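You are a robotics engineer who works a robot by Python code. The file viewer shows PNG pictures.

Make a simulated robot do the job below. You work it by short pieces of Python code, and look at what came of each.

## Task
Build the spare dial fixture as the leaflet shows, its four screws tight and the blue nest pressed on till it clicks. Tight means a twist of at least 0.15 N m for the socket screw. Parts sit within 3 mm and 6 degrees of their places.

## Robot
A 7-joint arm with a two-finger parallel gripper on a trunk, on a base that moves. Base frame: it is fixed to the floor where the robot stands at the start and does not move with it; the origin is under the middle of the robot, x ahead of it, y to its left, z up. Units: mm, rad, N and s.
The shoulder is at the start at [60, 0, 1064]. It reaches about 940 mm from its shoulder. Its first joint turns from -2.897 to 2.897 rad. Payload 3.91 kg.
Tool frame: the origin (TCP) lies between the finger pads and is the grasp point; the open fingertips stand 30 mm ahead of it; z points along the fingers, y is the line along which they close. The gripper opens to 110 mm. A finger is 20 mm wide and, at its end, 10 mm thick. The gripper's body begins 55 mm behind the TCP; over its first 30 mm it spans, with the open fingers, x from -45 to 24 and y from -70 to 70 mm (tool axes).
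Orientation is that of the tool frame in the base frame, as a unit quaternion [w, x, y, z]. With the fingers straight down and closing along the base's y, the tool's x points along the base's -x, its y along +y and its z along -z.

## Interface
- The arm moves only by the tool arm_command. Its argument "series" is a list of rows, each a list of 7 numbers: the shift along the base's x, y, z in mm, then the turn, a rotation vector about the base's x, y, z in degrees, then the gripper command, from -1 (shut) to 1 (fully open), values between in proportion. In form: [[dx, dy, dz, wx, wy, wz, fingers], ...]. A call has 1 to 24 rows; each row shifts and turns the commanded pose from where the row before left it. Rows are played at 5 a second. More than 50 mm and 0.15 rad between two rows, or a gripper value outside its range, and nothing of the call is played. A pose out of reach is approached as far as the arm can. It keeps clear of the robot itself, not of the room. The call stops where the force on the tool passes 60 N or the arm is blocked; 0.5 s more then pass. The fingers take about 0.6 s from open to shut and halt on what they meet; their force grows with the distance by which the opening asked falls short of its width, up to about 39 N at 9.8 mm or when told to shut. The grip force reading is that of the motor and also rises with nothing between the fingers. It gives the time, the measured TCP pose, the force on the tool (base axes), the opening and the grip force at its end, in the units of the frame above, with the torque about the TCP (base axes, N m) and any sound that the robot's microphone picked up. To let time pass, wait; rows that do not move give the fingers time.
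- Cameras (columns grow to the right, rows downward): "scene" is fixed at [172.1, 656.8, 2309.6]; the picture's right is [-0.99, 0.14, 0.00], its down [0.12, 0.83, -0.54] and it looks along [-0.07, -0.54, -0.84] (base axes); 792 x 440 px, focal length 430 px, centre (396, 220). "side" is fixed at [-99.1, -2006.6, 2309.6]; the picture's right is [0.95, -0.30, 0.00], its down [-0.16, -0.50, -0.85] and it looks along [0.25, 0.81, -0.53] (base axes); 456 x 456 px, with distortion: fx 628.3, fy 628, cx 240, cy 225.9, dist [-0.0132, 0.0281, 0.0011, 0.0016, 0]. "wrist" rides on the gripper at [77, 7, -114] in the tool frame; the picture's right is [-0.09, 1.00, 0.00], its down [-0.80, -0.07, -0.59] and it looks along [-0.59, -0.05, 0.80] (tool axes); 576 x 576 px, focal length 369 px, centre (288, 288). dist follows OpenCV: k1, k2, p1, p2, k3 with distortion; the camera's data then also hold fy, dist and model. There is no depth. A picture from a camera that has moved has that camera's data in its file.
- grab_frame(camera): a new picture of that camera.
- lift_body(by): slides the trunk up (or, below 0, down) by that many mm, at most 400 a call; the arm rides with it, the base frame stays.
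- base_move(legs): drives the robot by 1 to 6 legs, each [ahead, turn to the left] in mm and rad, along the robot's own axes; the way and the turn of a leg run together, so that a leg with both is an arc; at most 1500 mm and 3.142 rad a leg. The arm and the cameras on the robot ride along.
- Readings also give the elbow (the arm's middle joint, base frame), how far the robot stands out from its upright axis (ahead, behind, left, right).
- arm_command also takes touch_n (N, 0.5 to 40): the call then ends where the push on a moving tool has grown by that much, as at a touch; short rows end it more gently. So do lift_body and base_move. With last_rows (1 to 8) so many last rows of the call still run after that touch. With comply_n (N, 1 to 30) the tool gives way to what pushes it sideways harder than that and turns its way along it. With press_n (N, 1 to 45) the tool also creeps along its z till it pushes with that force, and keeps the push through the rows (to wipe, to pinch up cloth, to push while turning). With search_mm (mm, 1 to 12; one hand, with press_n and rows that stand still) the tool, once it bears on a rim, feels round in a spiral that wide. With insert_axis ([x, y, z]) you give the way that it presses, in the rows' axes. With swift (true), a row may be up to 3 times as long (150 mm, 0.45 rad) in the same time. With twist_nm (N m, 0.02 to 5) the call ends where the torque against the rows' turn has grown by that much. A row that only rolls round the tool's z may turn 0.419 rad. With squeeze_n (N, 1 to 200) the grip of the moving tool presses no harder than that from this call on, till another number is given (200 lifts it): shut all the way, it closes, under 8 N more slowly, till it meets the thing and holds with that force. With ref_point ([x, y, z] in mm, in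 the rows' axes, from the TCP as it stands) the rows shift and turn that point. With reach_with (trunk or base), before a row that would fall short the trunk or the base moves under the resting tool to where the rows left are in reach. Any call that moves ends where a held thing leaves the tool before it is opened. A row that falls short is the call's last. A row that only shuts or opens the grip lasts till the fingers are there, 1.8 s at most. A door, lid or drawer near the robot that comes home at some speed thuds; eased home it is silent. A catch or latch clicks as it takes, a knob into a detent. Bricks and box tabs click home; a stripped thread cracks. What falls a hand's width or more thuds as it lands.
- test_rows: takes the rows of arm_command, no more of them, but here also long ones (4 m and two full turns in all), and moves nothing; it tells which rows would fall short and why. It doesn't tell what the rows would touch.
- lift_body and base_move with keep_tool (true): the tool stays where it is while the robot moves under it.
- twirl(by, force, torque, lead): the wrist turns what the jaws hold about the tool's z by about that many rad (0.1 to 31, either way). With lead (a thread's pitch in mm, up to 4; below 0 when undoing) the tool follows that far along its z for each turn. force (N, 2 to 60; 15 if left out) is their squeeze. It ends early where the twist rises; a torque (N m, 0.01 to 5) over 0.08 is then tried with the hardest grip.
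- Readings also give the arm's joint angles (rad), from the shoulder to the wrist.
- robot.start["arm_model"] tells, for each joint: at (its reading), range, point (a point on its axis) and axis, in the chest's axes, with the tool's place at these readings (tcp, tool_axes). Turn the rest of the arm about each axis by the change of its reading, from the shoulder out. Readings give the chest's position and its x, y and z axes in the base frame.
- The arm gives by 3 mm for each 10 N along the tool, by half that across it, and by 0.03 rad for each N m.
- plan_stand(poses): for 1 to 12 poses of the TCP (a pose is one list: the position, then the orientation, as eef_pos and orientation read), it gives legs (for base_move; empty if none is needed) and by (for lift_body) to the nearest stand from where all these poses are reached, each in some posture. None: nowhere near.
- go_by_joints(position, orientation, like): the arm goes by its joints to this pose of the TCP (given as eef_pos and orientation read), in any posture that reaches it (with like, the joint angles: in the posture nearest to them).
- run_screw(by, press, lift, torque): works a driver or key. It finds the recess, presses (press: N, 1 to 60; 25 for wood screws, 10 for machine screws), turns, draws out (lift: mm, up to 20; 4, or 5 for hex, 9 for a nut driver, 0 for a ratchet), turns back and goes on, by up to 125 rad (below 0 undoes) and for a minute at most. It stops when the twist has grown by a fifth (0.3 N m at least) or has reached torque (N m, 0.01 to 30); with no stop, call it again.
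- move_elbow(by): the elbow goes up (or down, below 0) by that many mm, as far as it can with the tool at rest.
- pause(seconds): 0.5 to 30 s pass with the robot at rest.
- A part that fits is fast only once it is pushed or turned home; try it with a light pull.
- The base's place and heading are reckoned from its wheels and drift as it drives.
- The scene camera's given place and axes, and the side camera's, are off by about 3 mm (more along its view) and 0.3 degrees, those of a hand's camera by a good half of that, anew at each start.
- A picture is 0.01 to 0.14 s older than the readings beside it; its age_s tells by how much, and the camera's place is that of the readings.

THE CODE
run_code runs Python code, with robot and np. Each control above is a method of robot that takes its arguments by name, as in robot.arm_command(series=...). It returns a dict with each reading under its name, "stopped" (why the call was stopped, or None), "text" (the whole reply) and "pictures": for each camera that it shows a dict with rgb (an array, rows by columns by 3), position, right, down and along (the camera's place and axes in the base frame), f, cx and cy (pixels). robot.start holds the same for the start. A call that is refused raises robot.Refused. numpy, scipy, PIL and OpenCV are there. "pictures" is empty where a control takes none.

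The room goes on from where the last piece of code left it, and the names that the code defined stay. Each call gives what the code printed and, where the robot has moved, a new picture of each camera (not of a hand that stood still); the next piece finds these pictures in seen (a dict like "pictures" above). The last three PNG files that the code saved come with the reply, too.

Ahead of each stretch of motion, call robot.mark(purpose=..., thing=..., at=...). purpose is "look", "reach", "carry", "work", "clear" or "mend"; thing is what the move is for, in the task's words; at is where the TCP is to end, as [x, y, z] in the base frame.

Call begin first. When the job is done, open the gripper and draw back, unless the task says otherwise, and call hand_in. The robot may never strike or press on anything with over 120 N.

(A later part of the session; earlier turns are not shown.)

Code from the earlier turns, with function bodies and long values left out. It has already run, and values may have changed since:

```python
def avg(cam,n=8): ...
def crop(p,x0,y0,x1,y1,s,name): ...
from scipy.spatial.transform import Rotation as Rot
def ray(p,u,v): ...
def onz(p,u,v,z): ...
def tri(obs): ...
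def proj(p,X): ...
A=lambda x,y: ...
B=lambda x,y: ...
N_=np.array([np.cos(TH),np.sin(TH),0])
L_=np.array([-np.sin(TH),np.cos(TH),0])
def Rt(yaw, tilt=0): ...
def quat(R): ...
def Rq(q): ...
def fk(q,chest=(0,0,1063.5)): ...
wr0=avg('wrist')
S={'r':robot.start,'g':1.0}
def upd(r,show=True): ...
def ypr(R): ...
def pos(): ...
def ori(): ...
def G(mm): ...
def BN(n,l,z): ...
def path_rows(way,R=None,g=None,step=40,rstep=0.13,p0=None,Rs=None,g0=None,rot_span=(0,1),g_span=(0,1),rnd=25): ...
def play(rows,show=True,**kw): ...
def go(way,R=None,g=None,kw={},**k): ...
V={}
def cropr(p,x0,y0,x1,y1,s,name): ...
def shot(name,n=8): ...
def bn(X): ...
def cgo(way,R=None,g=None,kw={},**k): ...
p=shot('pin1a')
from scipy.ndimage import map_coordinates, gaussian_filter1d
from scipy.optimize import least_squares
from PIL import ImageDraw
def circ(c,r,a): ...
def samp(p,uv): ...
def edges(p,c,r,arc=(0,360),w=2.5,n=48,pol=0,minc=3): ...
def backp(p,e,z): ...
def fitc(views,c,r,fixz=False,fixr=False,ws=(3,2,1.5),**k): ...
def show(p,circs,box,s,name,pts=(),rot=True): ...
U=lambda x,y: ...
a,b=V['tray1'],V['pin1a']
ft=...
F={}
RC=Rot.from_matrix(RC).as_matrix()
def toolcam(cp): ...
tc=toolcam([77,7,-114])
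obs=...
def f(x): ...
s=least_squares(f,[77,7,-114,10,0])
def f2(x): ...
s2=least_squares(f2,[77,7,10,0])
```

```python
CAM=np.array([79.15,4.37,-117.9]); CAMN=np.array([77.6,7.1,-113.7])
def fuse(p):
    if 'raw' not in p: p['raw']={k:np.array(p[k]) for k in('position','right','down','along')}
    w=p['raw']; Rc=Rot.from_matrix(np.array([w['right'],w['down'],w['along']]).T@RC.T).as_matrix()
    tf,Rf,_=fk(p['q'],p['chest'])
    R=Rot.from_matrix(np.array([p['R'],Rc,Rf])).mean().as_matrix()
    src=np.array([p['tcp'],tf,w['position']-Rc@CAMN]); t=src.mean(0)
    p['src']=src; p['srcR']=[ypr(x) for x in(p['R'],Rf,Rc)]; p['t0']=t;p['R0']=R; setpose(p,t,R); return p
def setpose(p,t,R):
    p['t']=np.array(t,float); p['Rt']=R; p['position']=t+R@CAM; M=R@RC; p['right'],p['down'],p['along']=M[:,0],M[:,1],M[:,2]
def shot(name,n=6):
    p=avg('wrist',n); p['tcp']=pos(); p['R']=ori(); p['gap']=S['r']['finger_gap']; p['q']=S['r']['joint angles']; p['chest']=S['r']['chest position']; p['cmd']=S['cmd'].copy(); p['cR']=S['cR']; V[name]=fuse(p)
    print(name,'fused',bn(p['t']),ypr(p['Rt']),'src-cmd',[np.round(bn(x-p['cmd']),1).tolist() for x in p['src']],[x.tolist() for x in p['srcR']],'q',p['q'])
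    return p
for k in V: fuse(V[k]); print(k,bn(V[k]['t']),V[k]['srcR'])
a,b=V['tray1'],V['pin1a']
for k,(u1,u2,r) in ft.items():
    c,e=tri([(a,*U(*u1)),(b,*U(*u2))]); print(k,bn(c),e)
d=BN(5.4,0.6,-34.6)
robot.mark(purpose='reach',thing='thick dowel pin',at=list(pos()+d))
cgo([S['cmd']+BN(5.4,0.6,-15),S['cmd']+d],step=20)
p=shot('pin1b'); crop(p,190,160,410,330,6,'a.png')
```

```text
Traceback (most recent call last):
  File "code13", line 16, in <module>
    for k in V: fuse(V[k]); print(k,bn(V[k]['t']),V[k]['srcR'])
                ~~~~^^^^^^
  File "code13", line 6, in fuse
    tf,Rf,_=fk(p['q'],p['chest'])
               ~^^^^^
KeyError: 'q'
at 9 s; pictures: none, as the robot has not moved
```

```python
for k in ('leaf2','tray1','pin1a'): fuse(V[k]); print(k,bn(V[k]['t']),V[k]['srcR'])
a,b=V['tray1'],V['pin1a']
for k,(u1,u2,r) in ft.items():
    c,e=tri([(a,*U(*u1)),(b,*U(*u2))]); print(k,bn(c),e)
d=BN(5.4,0.6,-34.6)
robot.mark(purpose='reach',thing='thick dowel pin',at=list(pos()+d))
cgo([S['cmd']+BN(5.4,0.6,-15),S['cmd']+d],step=20)
p=shot('pin1b'); crop(p,190,160,410,330,6,'a.png')
```

```text
leaf2 [ 673.373 -189.1   1053.811] [array([ 25.02, -42.08,   0.28]), array([ 24.89, -42.08,   0.22]), array([ 24.97, -42.1 ,   0.37])]
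tray1 [ 659.93  -189.744  991.706] [array([22.15, -0.23, -0.04]), array([22.15, -0.16,  0.1 ]), array([22.1 , -0.14, -0.05])]
pin1a [ 702.472 -190.19   899.597] [array([22.01,  0.11,  0.02]), array([21.96,  0.18, -0.  ]), array([22.12,  0.13, -0.02])]
pin1 [ 698.164 -188.706  873.121] [0.64, 0.64]
pin2 [ 703.688 -231.444  860.601] [0.3, 0.3]
sock1 [ 720.365 -189.552  790.484] [0.37, 0.37]
sock2 [ 702.783 -231.021  831.455] [0.11, 0.11]
blue [ 649.487 -229.067  834.014] [0.12, 0.12]
bluein [ 650.421 -229.628  831.725] [0.06, 0.06]
bluehole [ 651.301 -229.995  820.572] [0.07, 0.07]
cover [ 655.215 -109.083  831.351] [1.05, 1.05]
cv0 [ 663.218 -105.292  818.722] [0.45, 0.45]
cv1 [ 698.382 -107.674  816.481] [0.63, 0.63]
cv2 [ 659.133 -139.899  822.911] [0.83, 0.83]
cv3 [666.276 -71.977 820.298] [0.49, 0.49]
cvA [688.359 -84.996 821.023] [0.25, 0.25]
cvB [ 636.871 -127.748  823.649] [0.76, 0.76]
spring [ 704.415 -280.492  831.749] [0.09, 0.09]
plung [ 706.959 -337.676  837.311] [0.29, 0.29]
plflange [ 706.118 -336.538  824.07 ] [0.34, 0.34]
gold [ 652.487 -310.252  828.918] [0.57, 0.57]
bolt [ 725.971 -369.386  811.905] [0.54, 0.54]
t 9.5 pos [726.2, 92.6, 864.9] ypr [22.01  0.11  0.02] F [-0.2, 0.4, 0.0] T [0.0, -0.02, -0.05] gap 34.1 gf 0.0 stop None {"joints allow a turn about the tool's z of": [3.84, -3.316]}
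   read-cmd [ 1.489 -1.815 -0.5  ] bn [ 707.09  -189.644  864.9  ]
pin1b fused [ 706.31  -189.717  865.654] [22.01  0.08 -0.01] src-cmd [[0.7, -2.2, -0.5], [-0.6, -2.9, 0.6], [-0.4, -1.8, 0.6]] [[22.01, 0.11, 0.02], [21.98, 0.09, -0.02], [22.04, 0.05, -0.04]] q [-0.403, 0.916, -0.401, 1.435, 0.414, 0.876, -0.508]
at 9 s; pictures: scene, wrist, side, a.png
```

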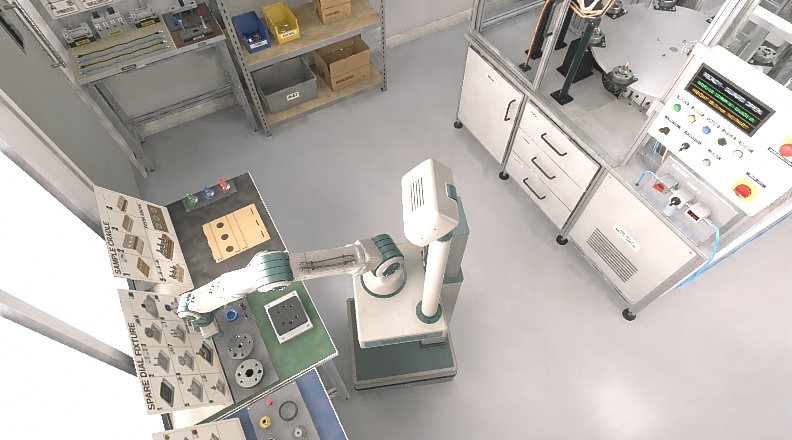

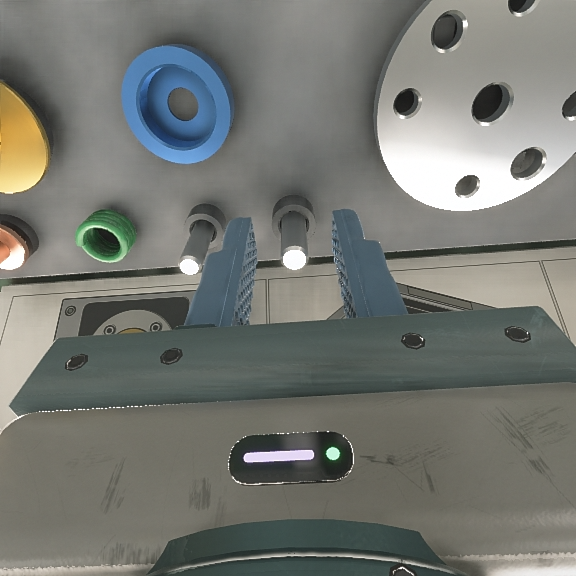

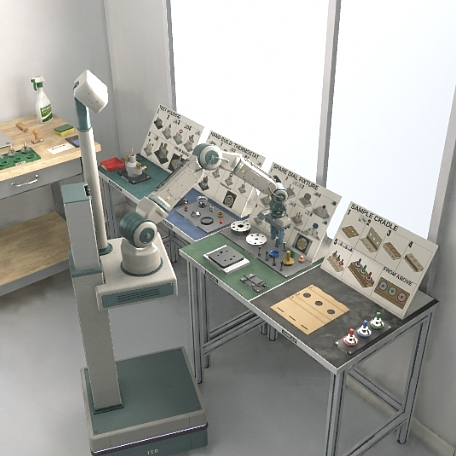

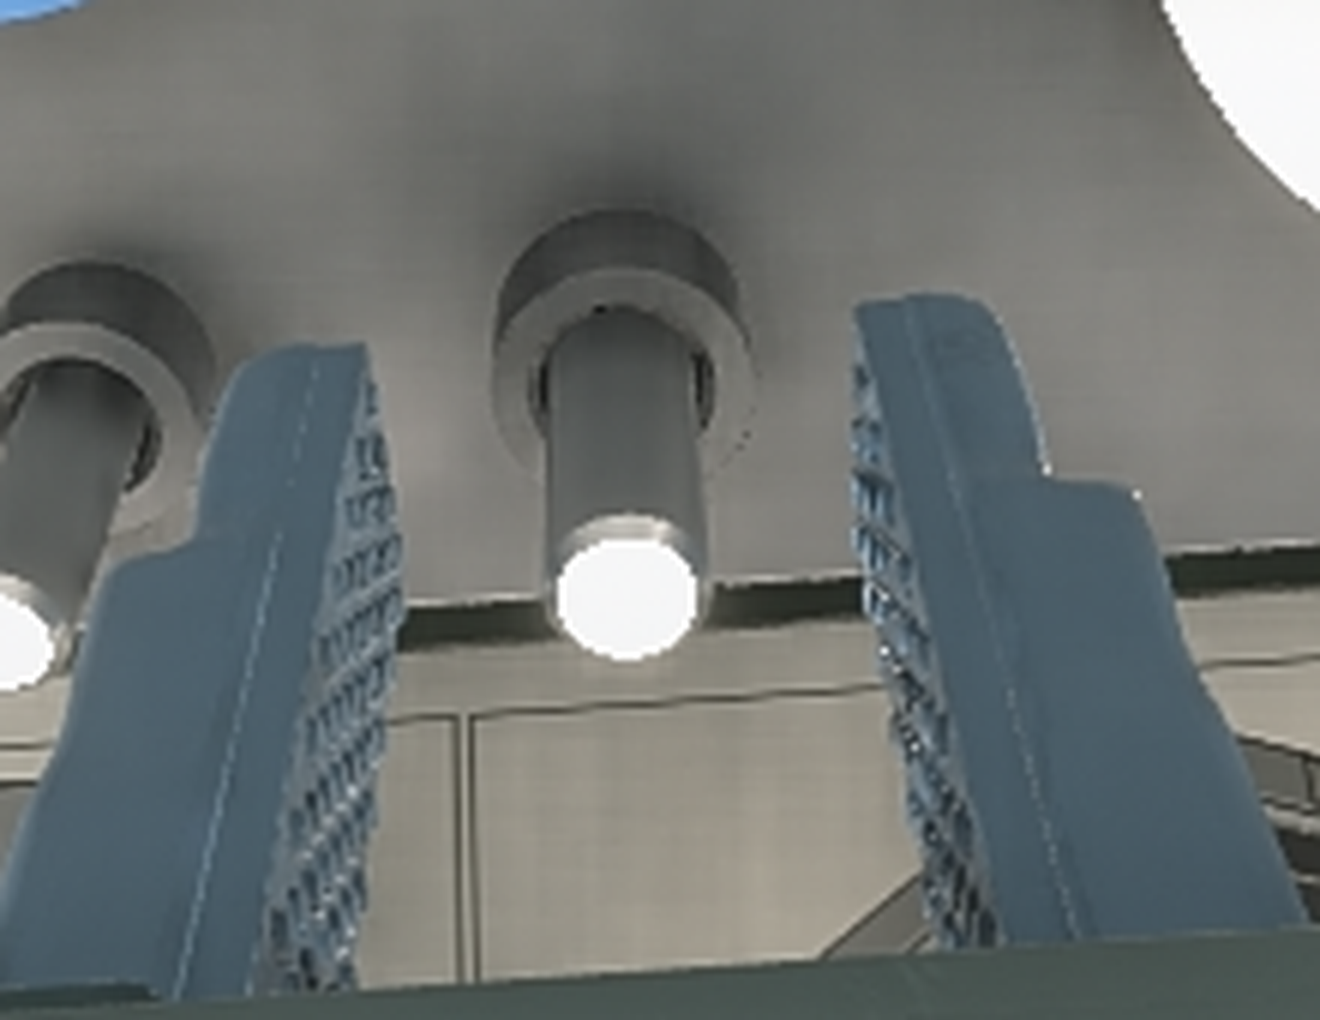

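```python
OBS={}  # (view,feat)->(u,v,r/h,sig)
FE={}
def meas(vn,fn,c,r,sig=0.3,store=True,**k):
    p=V[vn]; c2,r2,res,E=fitc([p],c,r,fixz=True,**k)
    if store: OBS[vn,fn]=(*proj(p,c2),r2/(p['position'][2]-c2[2]),sig)
    if fn not in FE: FE[fn]=(c2,r2)
    return c2,r2,res,len(E[0])
def measuv(vn,fn,uv,z,r,**k): return meas(vn,fn,onz(V[vn],*uv,z),r,**k)
def BA(views,feats,extra=None,sp=0.5,sr=0.06,verbose=True,rw=0.6):
    keys=[k for k in OBS if k[0] in views and k[1] in feats]; nv=len(views)
    x0=np.r_[np.zeros(6*nv),np.concatenate([np.r_[FE[f][0],FE[f][1]] for f in feats])]
    def ap(x):
        for i,v in enumerate(views): setpose(V[v],V[v]['t0']+x[6*i:6*i+3],Rot.from_rotvec(np.radians(x[6*i+3:6*i+6])).as_matrix()@V[v]['R0'])
        return {f:(x[6*nv+4*j:6*nv+4*j+3].copy(),x[6*nv+4*j+3]) for j,f in enumerate(feats)}
    def fun(x):
        Fe=ap(x); o=[(x[:6*nv].reshape(-1,6)/([sp]*3+[sr]*3)).ravel(),1e-2*(x-x0)[6*nv:]]
        for v,f_ in keys:
            u,w,rh,sg=OBS[v,f_]; c,r=Fe[f_]; p=V[v]; o.append(np.r_[(proj(p,c)-[u,w])/sg,0 if rh is None else rw*369*(r/(p['position'][2]-c[2])-rh)/sg])
        if extra: o.append(np.array(extra(Fe)))
        return np.concatenate(o)
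    s=least_squares(fun,x0,loss='soft_l1',f_scale=2); Fe=ap(s.x); FE.update(Fe); C=np.sqrt(np.diag(np.linalg.inv(s.jac.T@s.jac)))
    if verbose:
        for i,v in enumerate(views): print(v,bn(V[v]['t']),'d',bn(s.x[6*i:6*i+3]),s.x[6*i+3:6*i+6])
        for j,f_ in enumerate(feats): print(f_,bn(Fe[f_][0]),round(Fe[f_][1],2),'sz',round(C[6*nv+4*j+2],2),[round(float(np.linalg.norm(proj(V[v],Fe[f_][0])-OBS[v,g][:2])),2) for v,g in keys if g==f_])
def intool(p,X): return p['Rt'].T@(np.asarray(X)-p['t'])
sh=BN(-1.2,-3.4,4.2)
opt={'pin1':dict(pol=-1),'pin2':dict(pol=-1),'blue':dict(arc=(-130,60)),'bluehole':{},'cover':dict(arc=(-30,130),pol=-1),'cv0':dict(pol=1),'cv1':dict(pol=1),'cv2':dict(pol=1),'cv3':dict(pol=1),'cvA':dict(pol=1),'cvB':dict(pol=1),'bolt':dict(pol=-1)}
old={v:dict(V[v],**V[v]['raw']) for v in('tray1','pin1a')}
for v in ('pin1a','tray1'):
    for k in opt:
        c,r=F[k]; z=852.5 if k.startswith('pin') else c[2]+4.2
        o=dict(opt[k]); 
        if k in('blue','cover'): o.pop('arc')
        measuv(v,k,proj(old[v],c),z,r,**o)
for k,uv in {'pin1':(294.6,259.8),'pin2':(189.3,265.5),'blue':(177,106),'bluehole':(182.5,104),'cv0':(491,103),'cv1':(467.5,185.5),'cv2':(406.5,102.5),'cvA':(528,163.5),'cvB':(448,31)}.items():
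    o=dict(opt[k]); o.pop('arc',0); print(k,measuv('pin1b',k,uv,FE[k][0][2],FE[k][1],ws=(5,3,2,1.5),**o)[1:])
ex1=lambda Fe:[(Fe[k][0][2]-Fe['cv0'][0][2])/0.5 for k in('cv1','cv2','cv3','cvA','cvB')]+[(Fe['pin1'][0][2]-Fe['pin2'][0][2])/0.3]
BA(['tray1','pin1a','pin1b'],list(opt),ex1)
print(intool(V['pin1b'],FE['pin1'][0]))
show(V['pin1b'],FE.values(),(0,0,576,290),2.8,'a.png')
```

```text
pin1 (np.float64(4.951381584587267), 0.08516789947996894, 48)
pin2 (np.float64(4.016993240284425), 0.08386374990088274, 48)
blue (np.float64(21.511021222977273), 0.0445710783205886, 48)
bluehole (np.float64(6.503489371324749), 0.036719488704571646, 48)
cv0 (np.float64(7.0447288877782785), 0.10851524970983206, 48)
cv1 (np.float64(4.706531893511951), 0.11818912900177292, 48)
cv2 (np.float64(4.646614086022672), 0.10967371053453334, 48)
cvA (np.float64(6.392078634864767), 0.07372206468329123, 48)
cvB (np.float64(5.6505916040608835), 0.12067571696374291, 47)
tray1 [ 659.715 -190.321  991.597] d [-0.215 -0.578 -0.108] [-0.007  0.007 -0.025]
pin1a [ 702.93  -189.964  899.768] d [0.459 0.226 0.172] [-0.002 -0.009 -0.   ]
pin1b [ 706.039 -189.423  865.593] d [-0.272  0.294 -0.062] [-0.007  0.001  0.019]
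pin1 [ 709.846 -189.537  851.125] 5.06 sz 1.58 [0.06, 0.15, 0.07]
pin2 [ 709.27  -234.727  851.136] 4.08 sz 1.57 [0.06, 0.02, 0.06]
blue [ 653.252 -232.146  821.217] 21.59 sz 1.96 [0.03, 0.05, 0.03]
bluehole [ 653.241 -232.164  810.314] 6.52 sz 2.14 [0.04, 0.08, 0.05]
cover [ 662.503 -107.041  823.562] 45.08 sz 2.02 [0.12, 0.18]
cv0 [ 662.352 -106.763  821.619] 7.16 sz 1.44 [0.16, 0.36, 0.31]
cv1 [ 696.036 -109.923  821.57 ] 4.73 sz 1.49 [0.25, 0.31, 0.17]
cv2 [ 658.964 -140.365  821.719] 4.89 sz 1.52 [0.25, 0.83, 0.13]
cv3 [665.745 -73.518 821.803] 4.67 sz 1.48 [0.17, 0.28]
cvA [688.12  -85.9   821.805] 6.48 sz 1.47 [0.02, 0.22, 0.15]
cvB [ 636.729 -127.966  821.473] 5.64 sz 1.47 [0.2, 0.28, 0.06]
bolt [ 727.696 -372.759  808.288] 2.96 sz 2.1 [0.01, 0.01]
[-3.83  -0.093 14.463]
at 9 s; pictures: a.png
```

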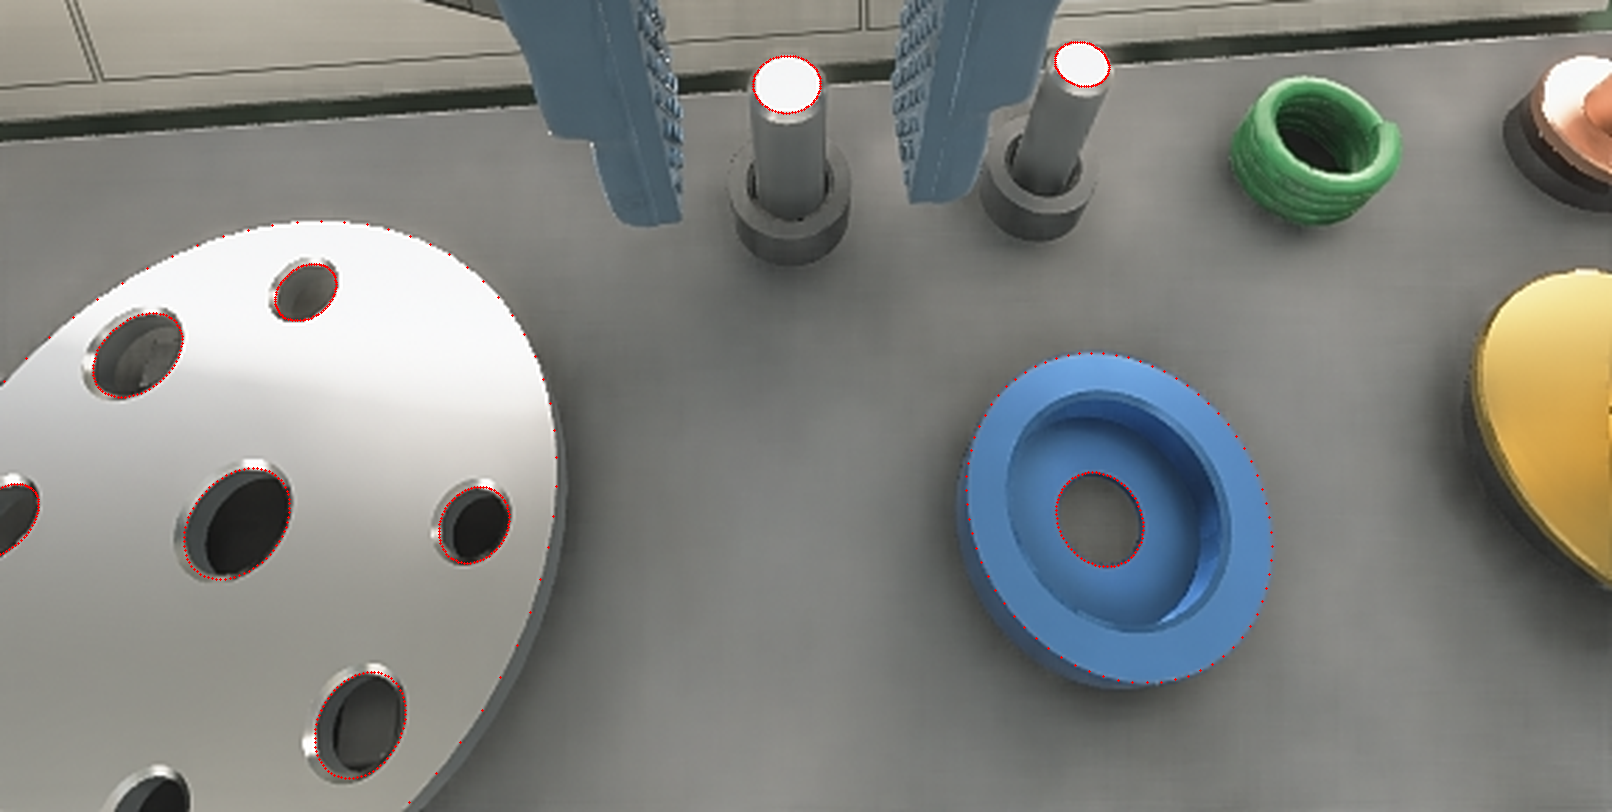

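```python
def grip(g,**kw):
    return play([[0,0,0,0,0,0,g]],**kw)
cgo(S['cmd']+BN(3.2,0,-1.5),g=G(20))
grip(-1)
p=shot('pin1c'); crop(p,190,160,410,330,6,'b.png')
robot.mark(purpose='carry',thing='thick dowel pin',at=list(BN(478,-96,875)))
c=S['cmd']
cgo([c+[0,0,62],BN(478,-95,930)],rnd=35)
p=shot('fx1'); cropr(p,0,0,576,340,2.8,'a.png')
```

```text
t 10.2 pos [728.5, 94.9, 864.4] ypr [22.01  0.11  0.02] F [-0.7, 0.3, -0.1] T [0.01, 0.0, 0.01] gap 19.8 gf 0.0 stop None {"joints allow a turn about the tool's z of": [3.84, -3.316]}
   read-cmd [ 0.828 -0.729  0.5  ] bn [ 710.09  -188.388  864.4  ]
t 10.8 pos [728.7, 94.9, 864.3] ypr [22.01  0.13 -0.09] F [-0.1, -0.5, -0.8] T [-0.01, 0.0, 0.01] gap 10.6 gf 38.8 stop None {'mean force': [0.03, -0.35, 0.37], "joints allow a turn about the tool's z of": [3.84, -3.316]}
pin1c fused [ 710.251 -188.467  864.174] [22.04  0.06 -0.09] src-cmd [[0.7, -1.1, 0.4], [0.7, -2.2, 0.5], [0.6, 0.1, -0.0]] [[22.01, 0.13, -0.09], [22.05, 0.02, -0.07], [22.06, 0.04, -0.11]] q [-0.403, 0.927, -0.4, 1.417, 0.414, 0.881, -0.503]
t 13.1 pos [479.5, 93.4, 927.5] ypr [22.01  0.02 -0.11] F [0.1, -0.6, -0.3] T [0.0, 0.01, -0.01] gap 10.6 gf 38.7 stop None {"joints allow a turn about the tool's z of": [4.189, -4.014]}
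   read-cmd [ 1.169  0.079 -2.5  ] bn [479.112 -95.371 927.5  ]
fx1 fused [478.548 -94.611 927.981] [22.02  0.05 -0.09] src-cmd [[1.1, -0.4, -2.5], [0.9, 0.9, -1.8], [-0.3, 0.7, -1.8]] [[22.01, 0.02, -0.11], [22.02, 0.11, -0.03], [22.04, 0.01, -0.13]] q [-0.726, 0.34, -0.52, 2.309, 0.316, 0.559, -0.424]
at 13 s; pictures: scene, wrist, side, b.png, a.png
```

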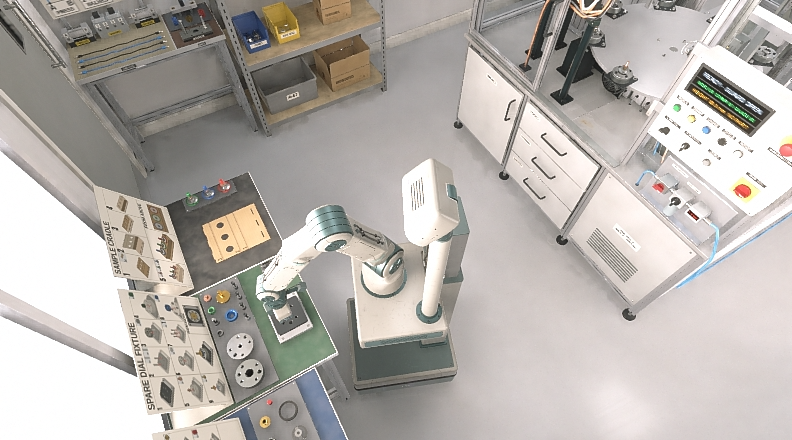

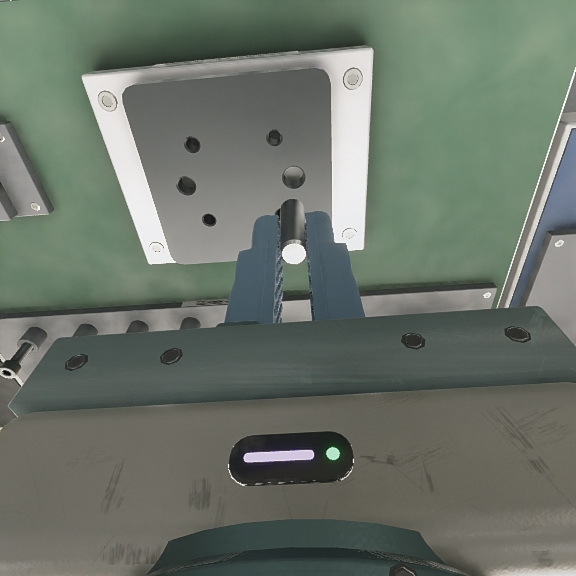

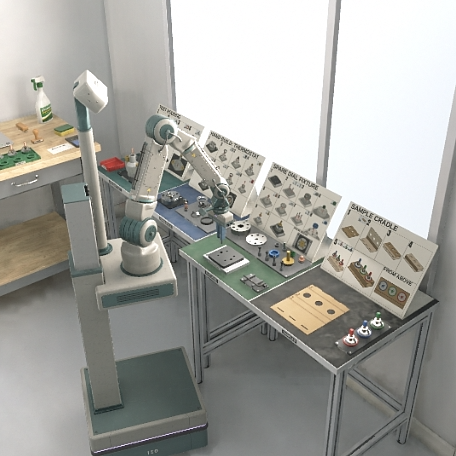

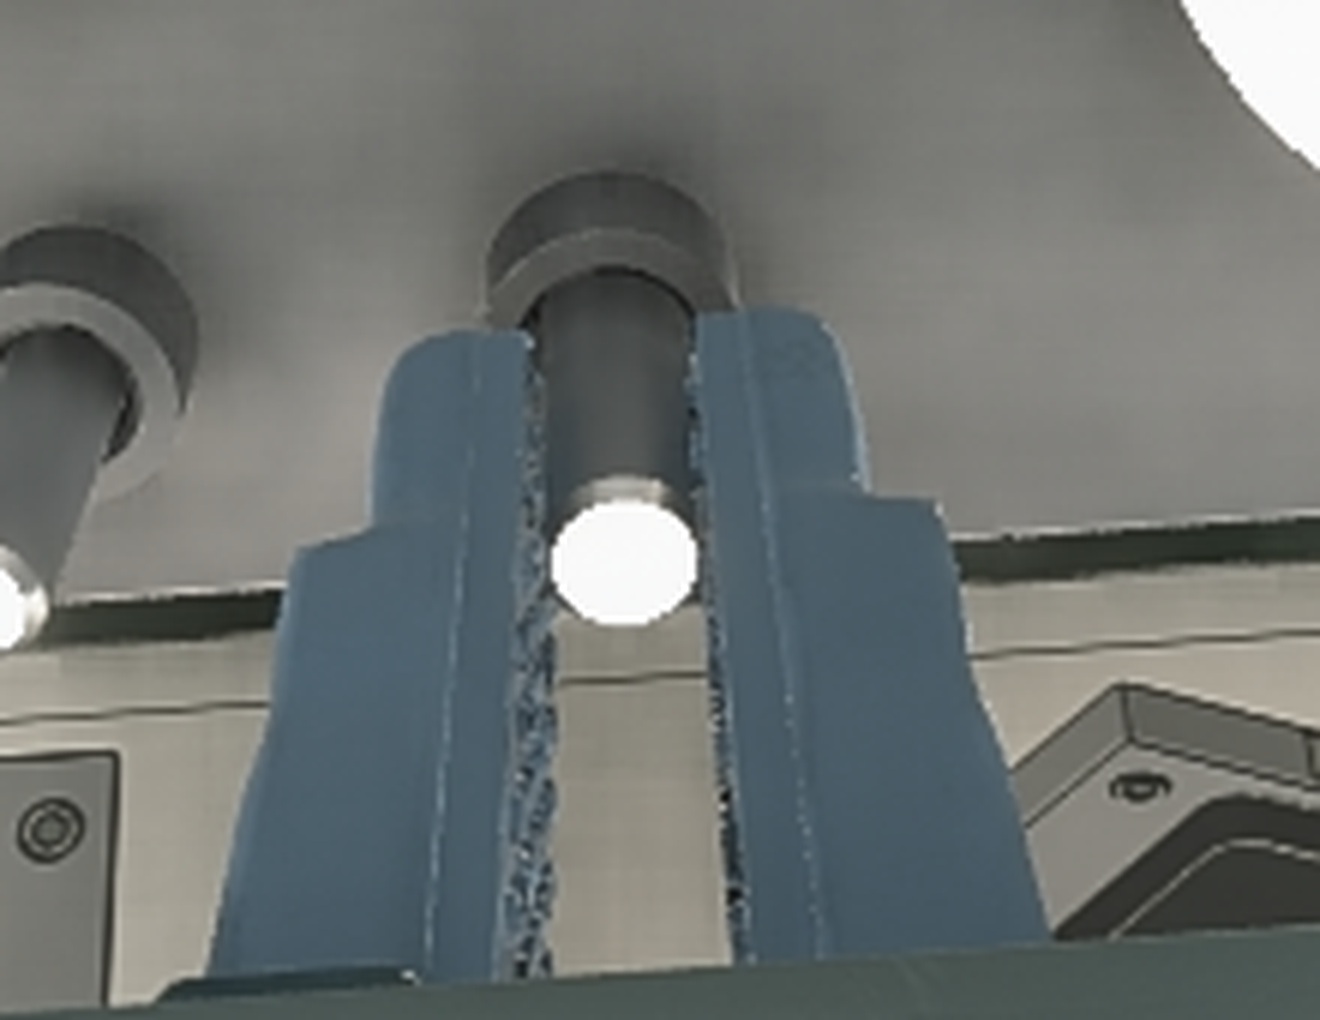

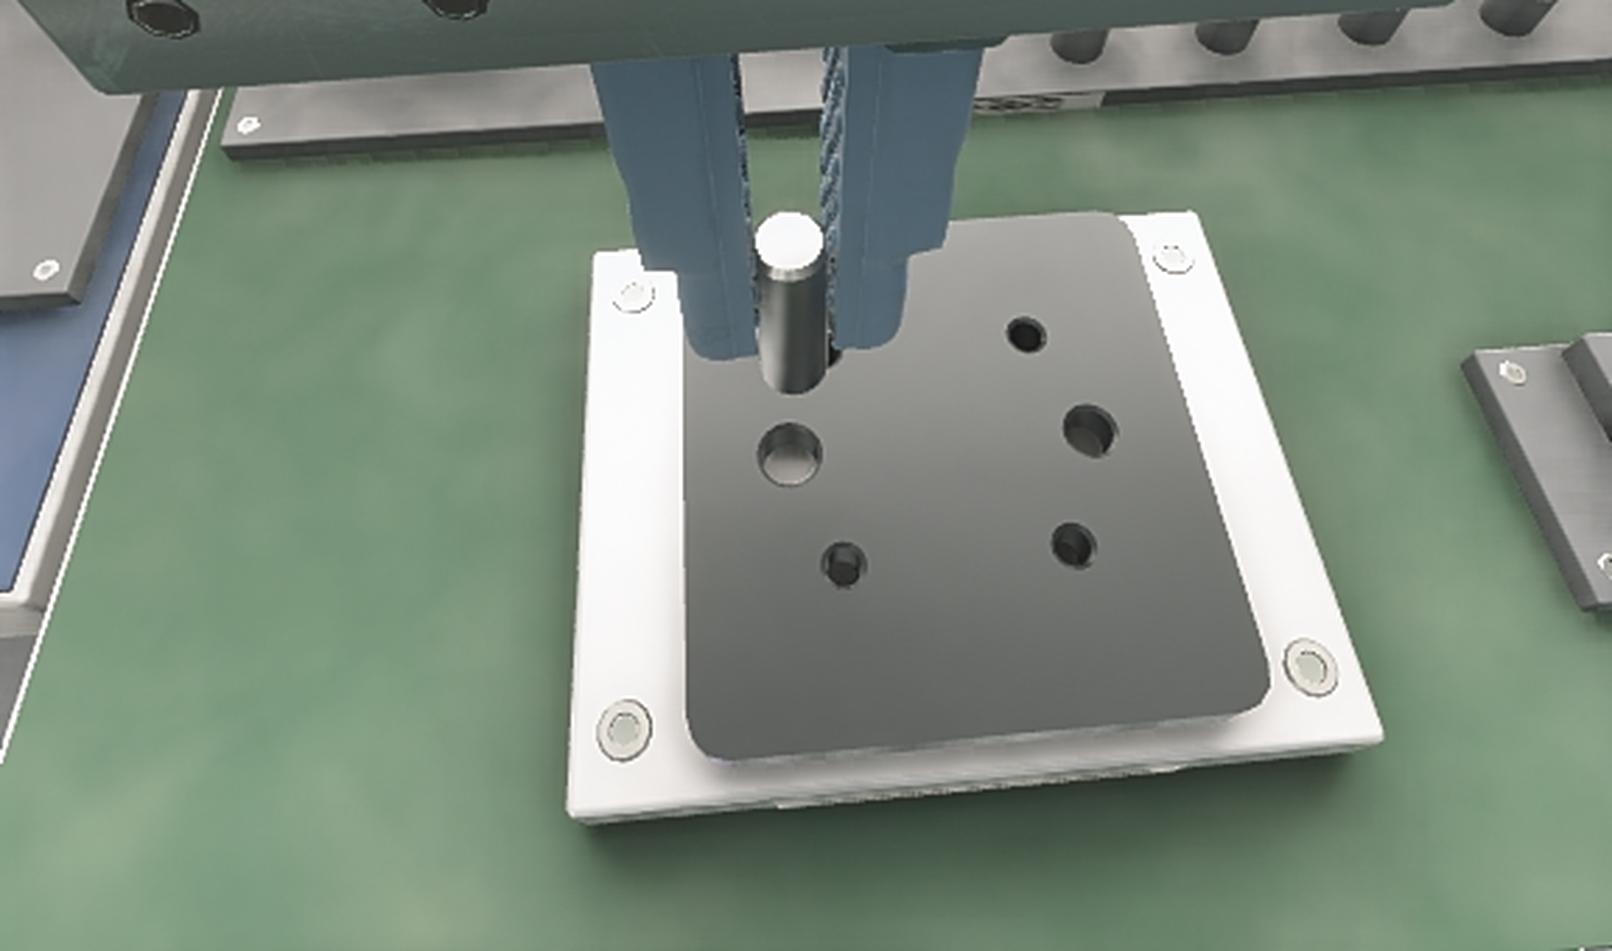

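```python
fx={'hA':((790,455),7),'hB':((1090,431),6),'h1':((844,565),4.6),'h2':((1074,545),4.6),'h3':((1026,335),4.6)}
fb={'b1':((624,730),5),'b2':((1311,668),5),'b3':((1173,256),5),'b4':((633,294),5)}
for k,(u,r) in fx.items(): c,r,e,n=measuv('fx1',k,U(*u),828,r,pol=1,ws=(2,1.5,1.2)); print(k,bn(c),r,e,n)
for k,(u,r) in fb.items(): c,r,e,n=measuv('fx1',k,U(*u),816,r,pol=1,ws=(2,1.5,1.2)); print(k,bn(c),r,e,n)
print(np.linalg.norm(FE['hA'][0]-FE['hB'][0]),np.linalg.norm(FE['h1'][0]-FE['h3'][0]))
p=V['fx1']
def tw(p,x): return p['t']+p['Rt']@np.array(x,float)
c,r,e,E=fitc([p],onz(p,294,254,p['t'][2]-13),5,fixz=True,pol=-1); print(intool(p,c),r)
show(p,[FE[k] for k in list(fx)+list(fb)]+[(c,r),(tw(p,[0,0,55]),6),(tw(p,[0,0,14]),6)],(140,110,380,280),6,'a.png')
```

```text
hA [477.542 -93.747 828.   ] 7.124379708073787 0.066453850333005 48
hB [ 477.049 -159.463  828.   ] 5.907346369994151 0.07794708855564814 47
h1 [ 454.331 -102.771  828.   ] 4.3932356491766305 0.18198646243021654 48
h2 [ 453.485 -150.005  828.   ] 4.595741570997693 0.06750138099997205 47
h3 [ 500.768 -150.604  828.   ] 4.515157084874128 0.06881486900671785 48
b1 [430.378 -57.277 816.   ] 5.456443015566837 0.04469131103526047 48
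b2 [ 428.774 -194.902  816.   ] 5.468734898642059 0.07040767321082875 48
b3 [ 524.57  -196.122  816.   ] 5.529227461492918 0.10585362796024045 28
b4 [526.233 -58.424 816.   ] 5.576452880221198 0.0732668068197051 28
65.71789450475633 66.66616695954305
[-0.009 -0.061 13.   ] 4.988233821189219
at 13 s; pictures: a.png
```

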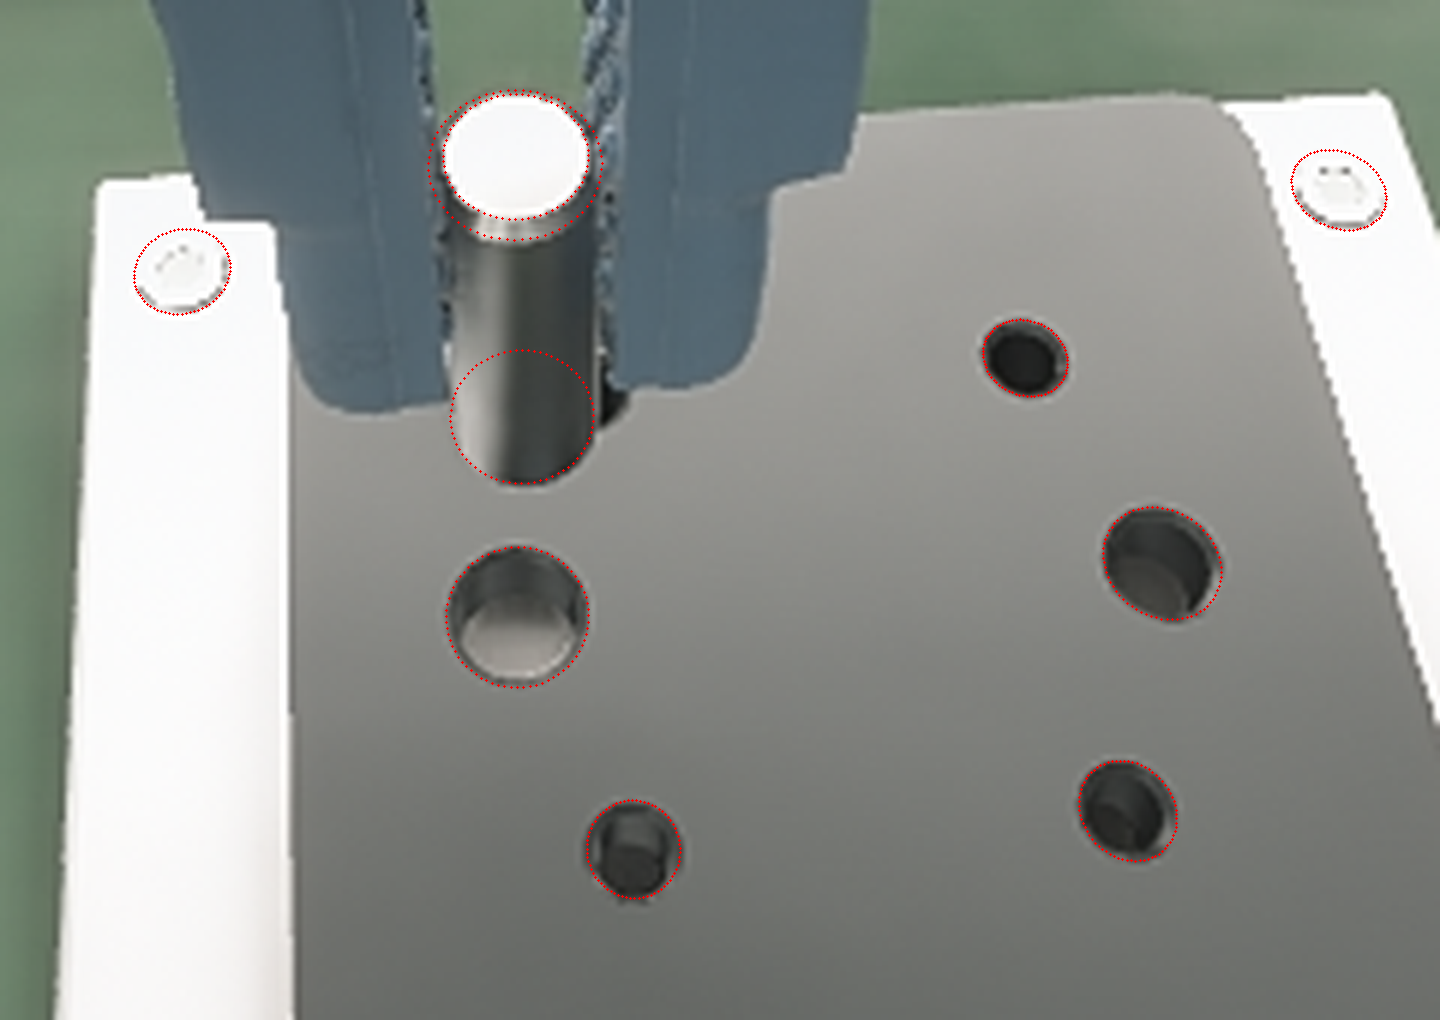

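```python
def rel(p,tgt):  # commanded point that brings the true TCP (as seen in view p) to tgt
    return p['cmd']+np.asarray(tgt)-p['t']
def track(vn,feats,opts={},ws=(3,2,1.5,1.2),**k):
    for f_ in feats:
        o=dict(k); o.update(opts.get(f_,{}))
        try:
            c,r,e,n=meas(vn,f_,*FE[f_],ws=ws,**o)
            if n<16 or abs(r/FE[f_][1]-1)>0.12: OBS.pop((vn,f_)); print('drop',f_,n,r)
        except Exception as ex: print('fail',f_,ex)
cgo(rel(V['fx1'],BN(477.8,-93.7,890)),step=22)
p=shot('fx2'); track('fx2',['hB','h1','h2','h3','b1','b2','b3'],pol=1)
def exf(Fe):
    o=[(Fe[k][0][2]-Fe['hB'][0][2])/0.2 for k in('hA','h1','h2','h3','h4') if k in Fe]
    return o+[(Fe[k][0][2]-Fe['b1'][0][2])/0.1 for k in('b2','b3','b4')]
BA(['fx1','fx2'],list(fx)+list(fb),exf); print(intool(p,FE['hA'][0]))
show(p,[FE[k] for k in list(fx)+list(fb)],(40,60,420,300),4,'a.png')
```

```text
t 14.0 pos [478.8, 94.6, 892.2] ypr [22.01  0.13 -0.09] F [-0.1, 0.1, -0.4] T [-0.01, -0.04, 0.0] gap 10.6 gf 39.3 stop None {"joints allow a turn about the tool's z of": [4.189, -4.014]}
   read-cmd [1.507 0.719 0.181] bn [478.919 -93.995 892.2  ]
fx2 fused [478.635 -94.323 891.402] [22.08  0.04 -0.1 ] src-cmd [[1.7, 0.1, 0.2], [1.7, 0.2, -0.6], [0.7, -1.0, -1.4]] [[22.01, 0.13, -0.09], [22.06, 0.05, -0.05], [22.17, -0.05, -0.17]] q [-0.649, 0.429, -0.436, 2.325, 0.407, 0.457, -0.506]
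fx1 [478.432 -94.517 927.985] d [-0.116  0.094  0.003] [-0.008 -0.001  0.018]
fx2 [478.751 -94.418 891.398] d [ 0.116 -0.095 -0.004] [ 0.01   0.004 -0.018]
hA [476.51  -93.62  830.552] 7.04 sz 4.44 [0.0]
hB [ 476.009 -158.621  830.552] 5.9 sz 4.43 [0.11, 0.1]
h1 [ 453.539 -102.466  830.548] 4.36 sz 4.44 [0.16, 0.13]
h2 [ 452.908 -149.162  830.556] 4.42 sz 4.44 [0.33, 0.28]
h3 [ 499.47  -149.81   830.551] 4.52 sz 4.44 [0.02, 0.02]
b1 [429.73  -57.777 819.396] 5.34 sz 4.57 [0.19, 0.16]
b2 [ 428.218 -193.311  819.396] 5.37 sz 4.57 [0.09, 0.08]
b3 [ 522.714 -194.468  819.397] 5.42 sz 4.57 [0.09, 0.08]
b4 [524.229 -58.793 819.396] 5.49 sz 4.57 [0.0]
[ 2.198  0.888 60.846]
at 14 s; pictures: scene, wrist, side, a.png
```

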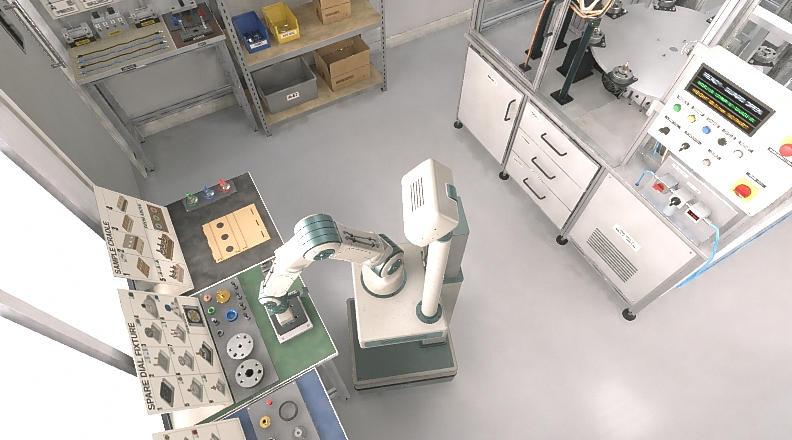

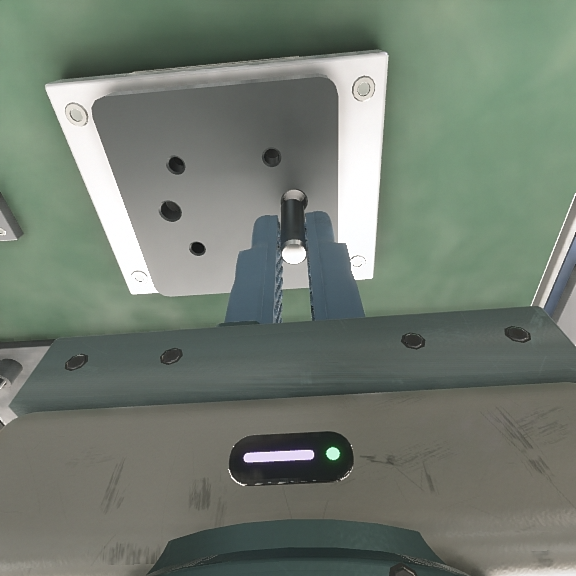

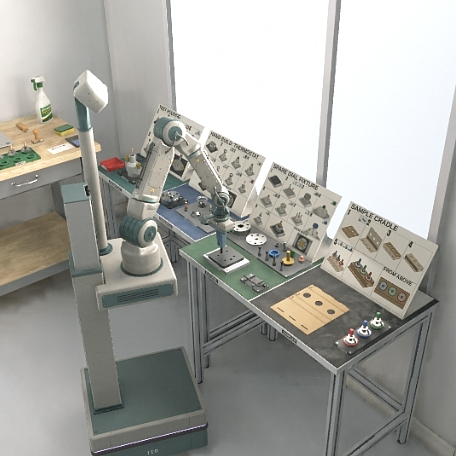

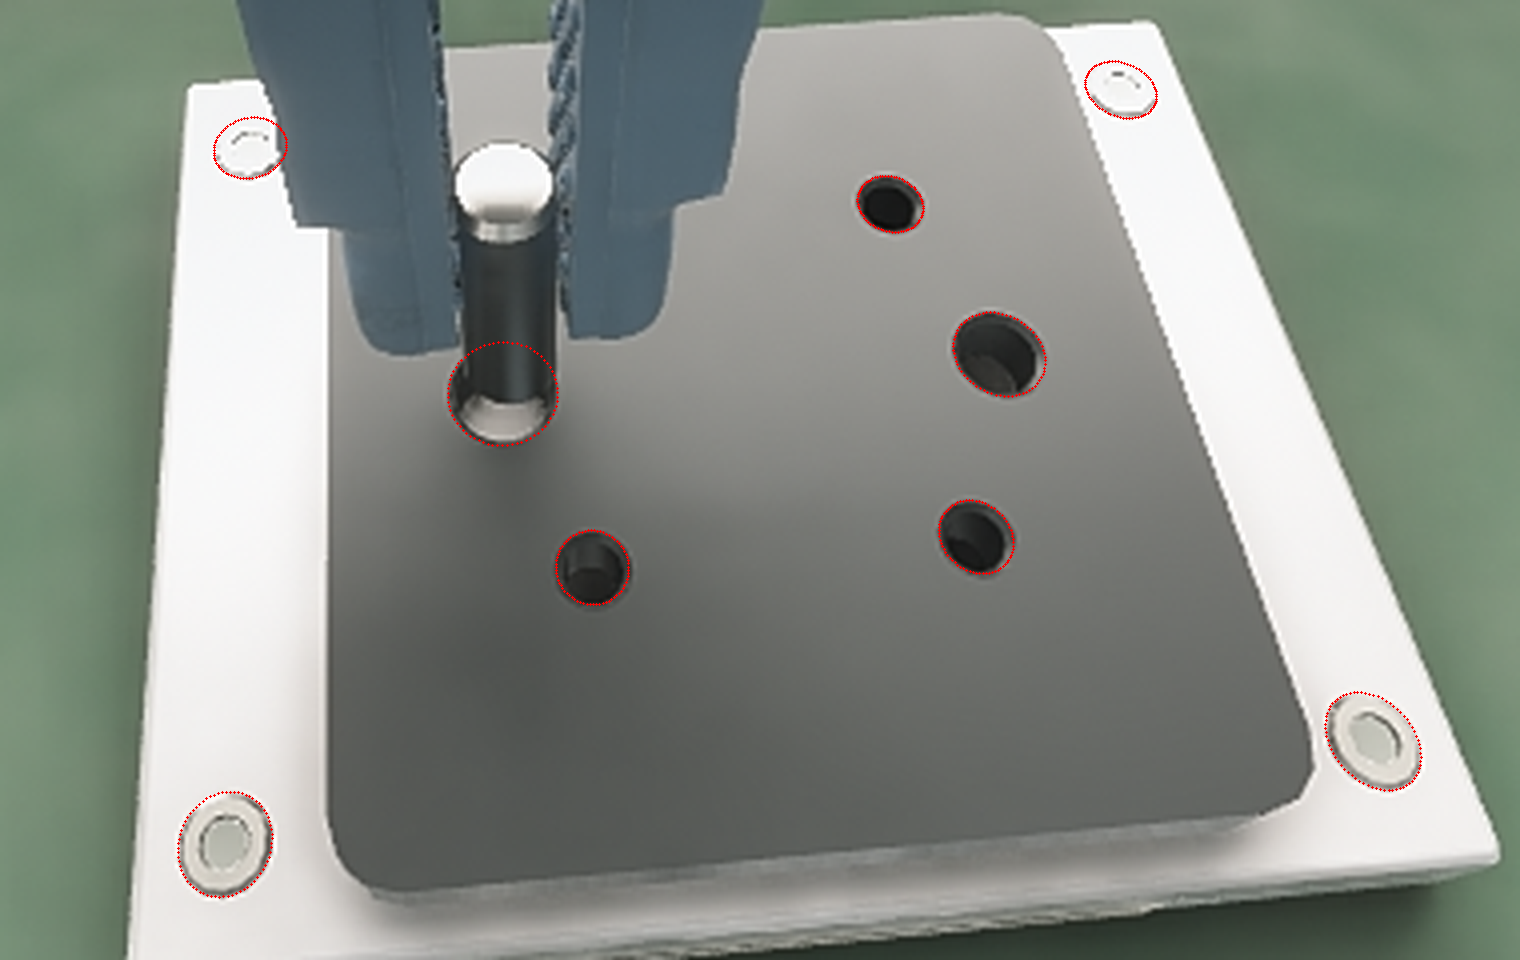

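```python
c=S['cmd']+BN(-0.7,0.85,0)
r=cgo([c+[0,0,-3],c+[0,0,-24]],step=4,rnd=1,kw=dict(touch_n=8)); print(r['text'])
p=shot('fx3'); track('fx3',['hB','h1','h2','h3','b1','b2','b3'],pol=1)
BA(['fx1','fx2','fx3'],list(fx)+list(fb),exf); print(intool(p,FE['hA'][0]))
cropr(p,140,110,380,290,6,'a.png')
```

```text
t 16.0 pos [477.4, 94.9, 871.7] ypr [22.01 -0.25  0.07] F [0.0, -0.2, 1.5] T [0.02, 0.0, -0.01] gap 10.6 gf 39.1 stop stopped in row 8: the force on the tool changed by as much as was asked; the commanded pose now lies on the row's line, as far along as the tool got {"joints allow a turn about the tool's z of": [4.189, -4.014], 'stopped in row 8': "the force on the tool changed by as much as was asked; the commanded pose now lies on the row's line, as far along as the tool got"}
   read-cmd [0. 0. 0.] bn [477.737 -93.186 871.7  ]
t: 16.0
eef_pos: [477.4, 94.9, 871.7]
orientation: [0.002, -0.191, 0.982, 0.001]
force: [0.0, -0.2, 1.5]
torque: [0.02, 0.0, -0.01]
finger_gap: 10.6
gripper_force: 39.1
joint angles: [-0.599, 0.471, -0.379, 2.335, 0.456, 0.396, -0.55]
elbow: [307.8, 102.2, 1386.6]
joints allow a turn about the tool's z of: [4.189, -4.014]
trunk travel left (down, up): [-509.0, 101.0]
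robot x, y, heading: [74.7, 3.0, 0.006]
stands out: [456.0, 250.0, 258.0, 258.0]
chest position: [72.7, 1.2, 1063.8]
chest axes: [[1.0, 0.0006, -0.0001], [-0.0006, 1.0, -0.0001], [0.0001, 0.0001, 1.0]]
stopped in row 8: the force on the tool changed by as much as was asked; the commanded pose now lies on the row's line, as far along as the tool got
fx3 fused [477.615 -93.361 871.73 ] [22.   -0.27  0.07] src-cmd [[0.0, 0.0, 0.0], [0.7, -0.0, 0.8], [-1.1, -0.5, -0.7]] [[22.01, -0.25, 0.07], [22.0, -0.32, 0.08], [22.0, -0.24, 0.08]] q [-0.599, 0.471, -0.379, 2.335, 0.456, 0.396, -0.55]
fx1 [478.456 -94.482 928.104] d [-0.092  0.129  0.123] [-0.007 -0.001  0.026]
fx2 [478.758 -94.367 891.01 ] d [ 0.124 -0.043 -0.391] [ 0.021  0.007 -0.009]
fx3 [477.583 -93.448 871.98 ] d [-0.032 -0.086  0.251] [-0.011 -0.003 -0.017]
hA [477.75  -93.646 827.277] 7.15 sz 2.73 [0.0]
hB [ 477.266 -159.691  827.277] 6.0 sz 2.73 [0.13, 0.08, 0.07]
h1 [ 454.355 -102.759  827.265] 4.42 sz 2.73 [0.2, 0.42, 0.55]
h2 [ 453.832 -150.02   827.283] 4.48 sz 2.73 [0.45, 0.14, 0.2]
h3 [ 501.103 -150.685  827.277] 4.6 sz 2.73 [0.05, 0.07, 0.1]
b1 [430.277 -57.114 815.552] 5.43 sz 2.86 [0.14, 0.2, 0.15]
b2 [ 428.771 -195.091  815.551] 5.47 sz 2.86 [0.07, 0.15, 0.09]
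b3 [ 524.917 -196.28   815.553] 5.51 sz 2.86 [0.1, 0.15, 0.06]
b4 [526.434 -58.21  815.552] 5.59 sz 2.86 [0.0]
[ 0.042 -0.247 44.703]
at 16 s; pictures: scene, wrist, side, a.png
```

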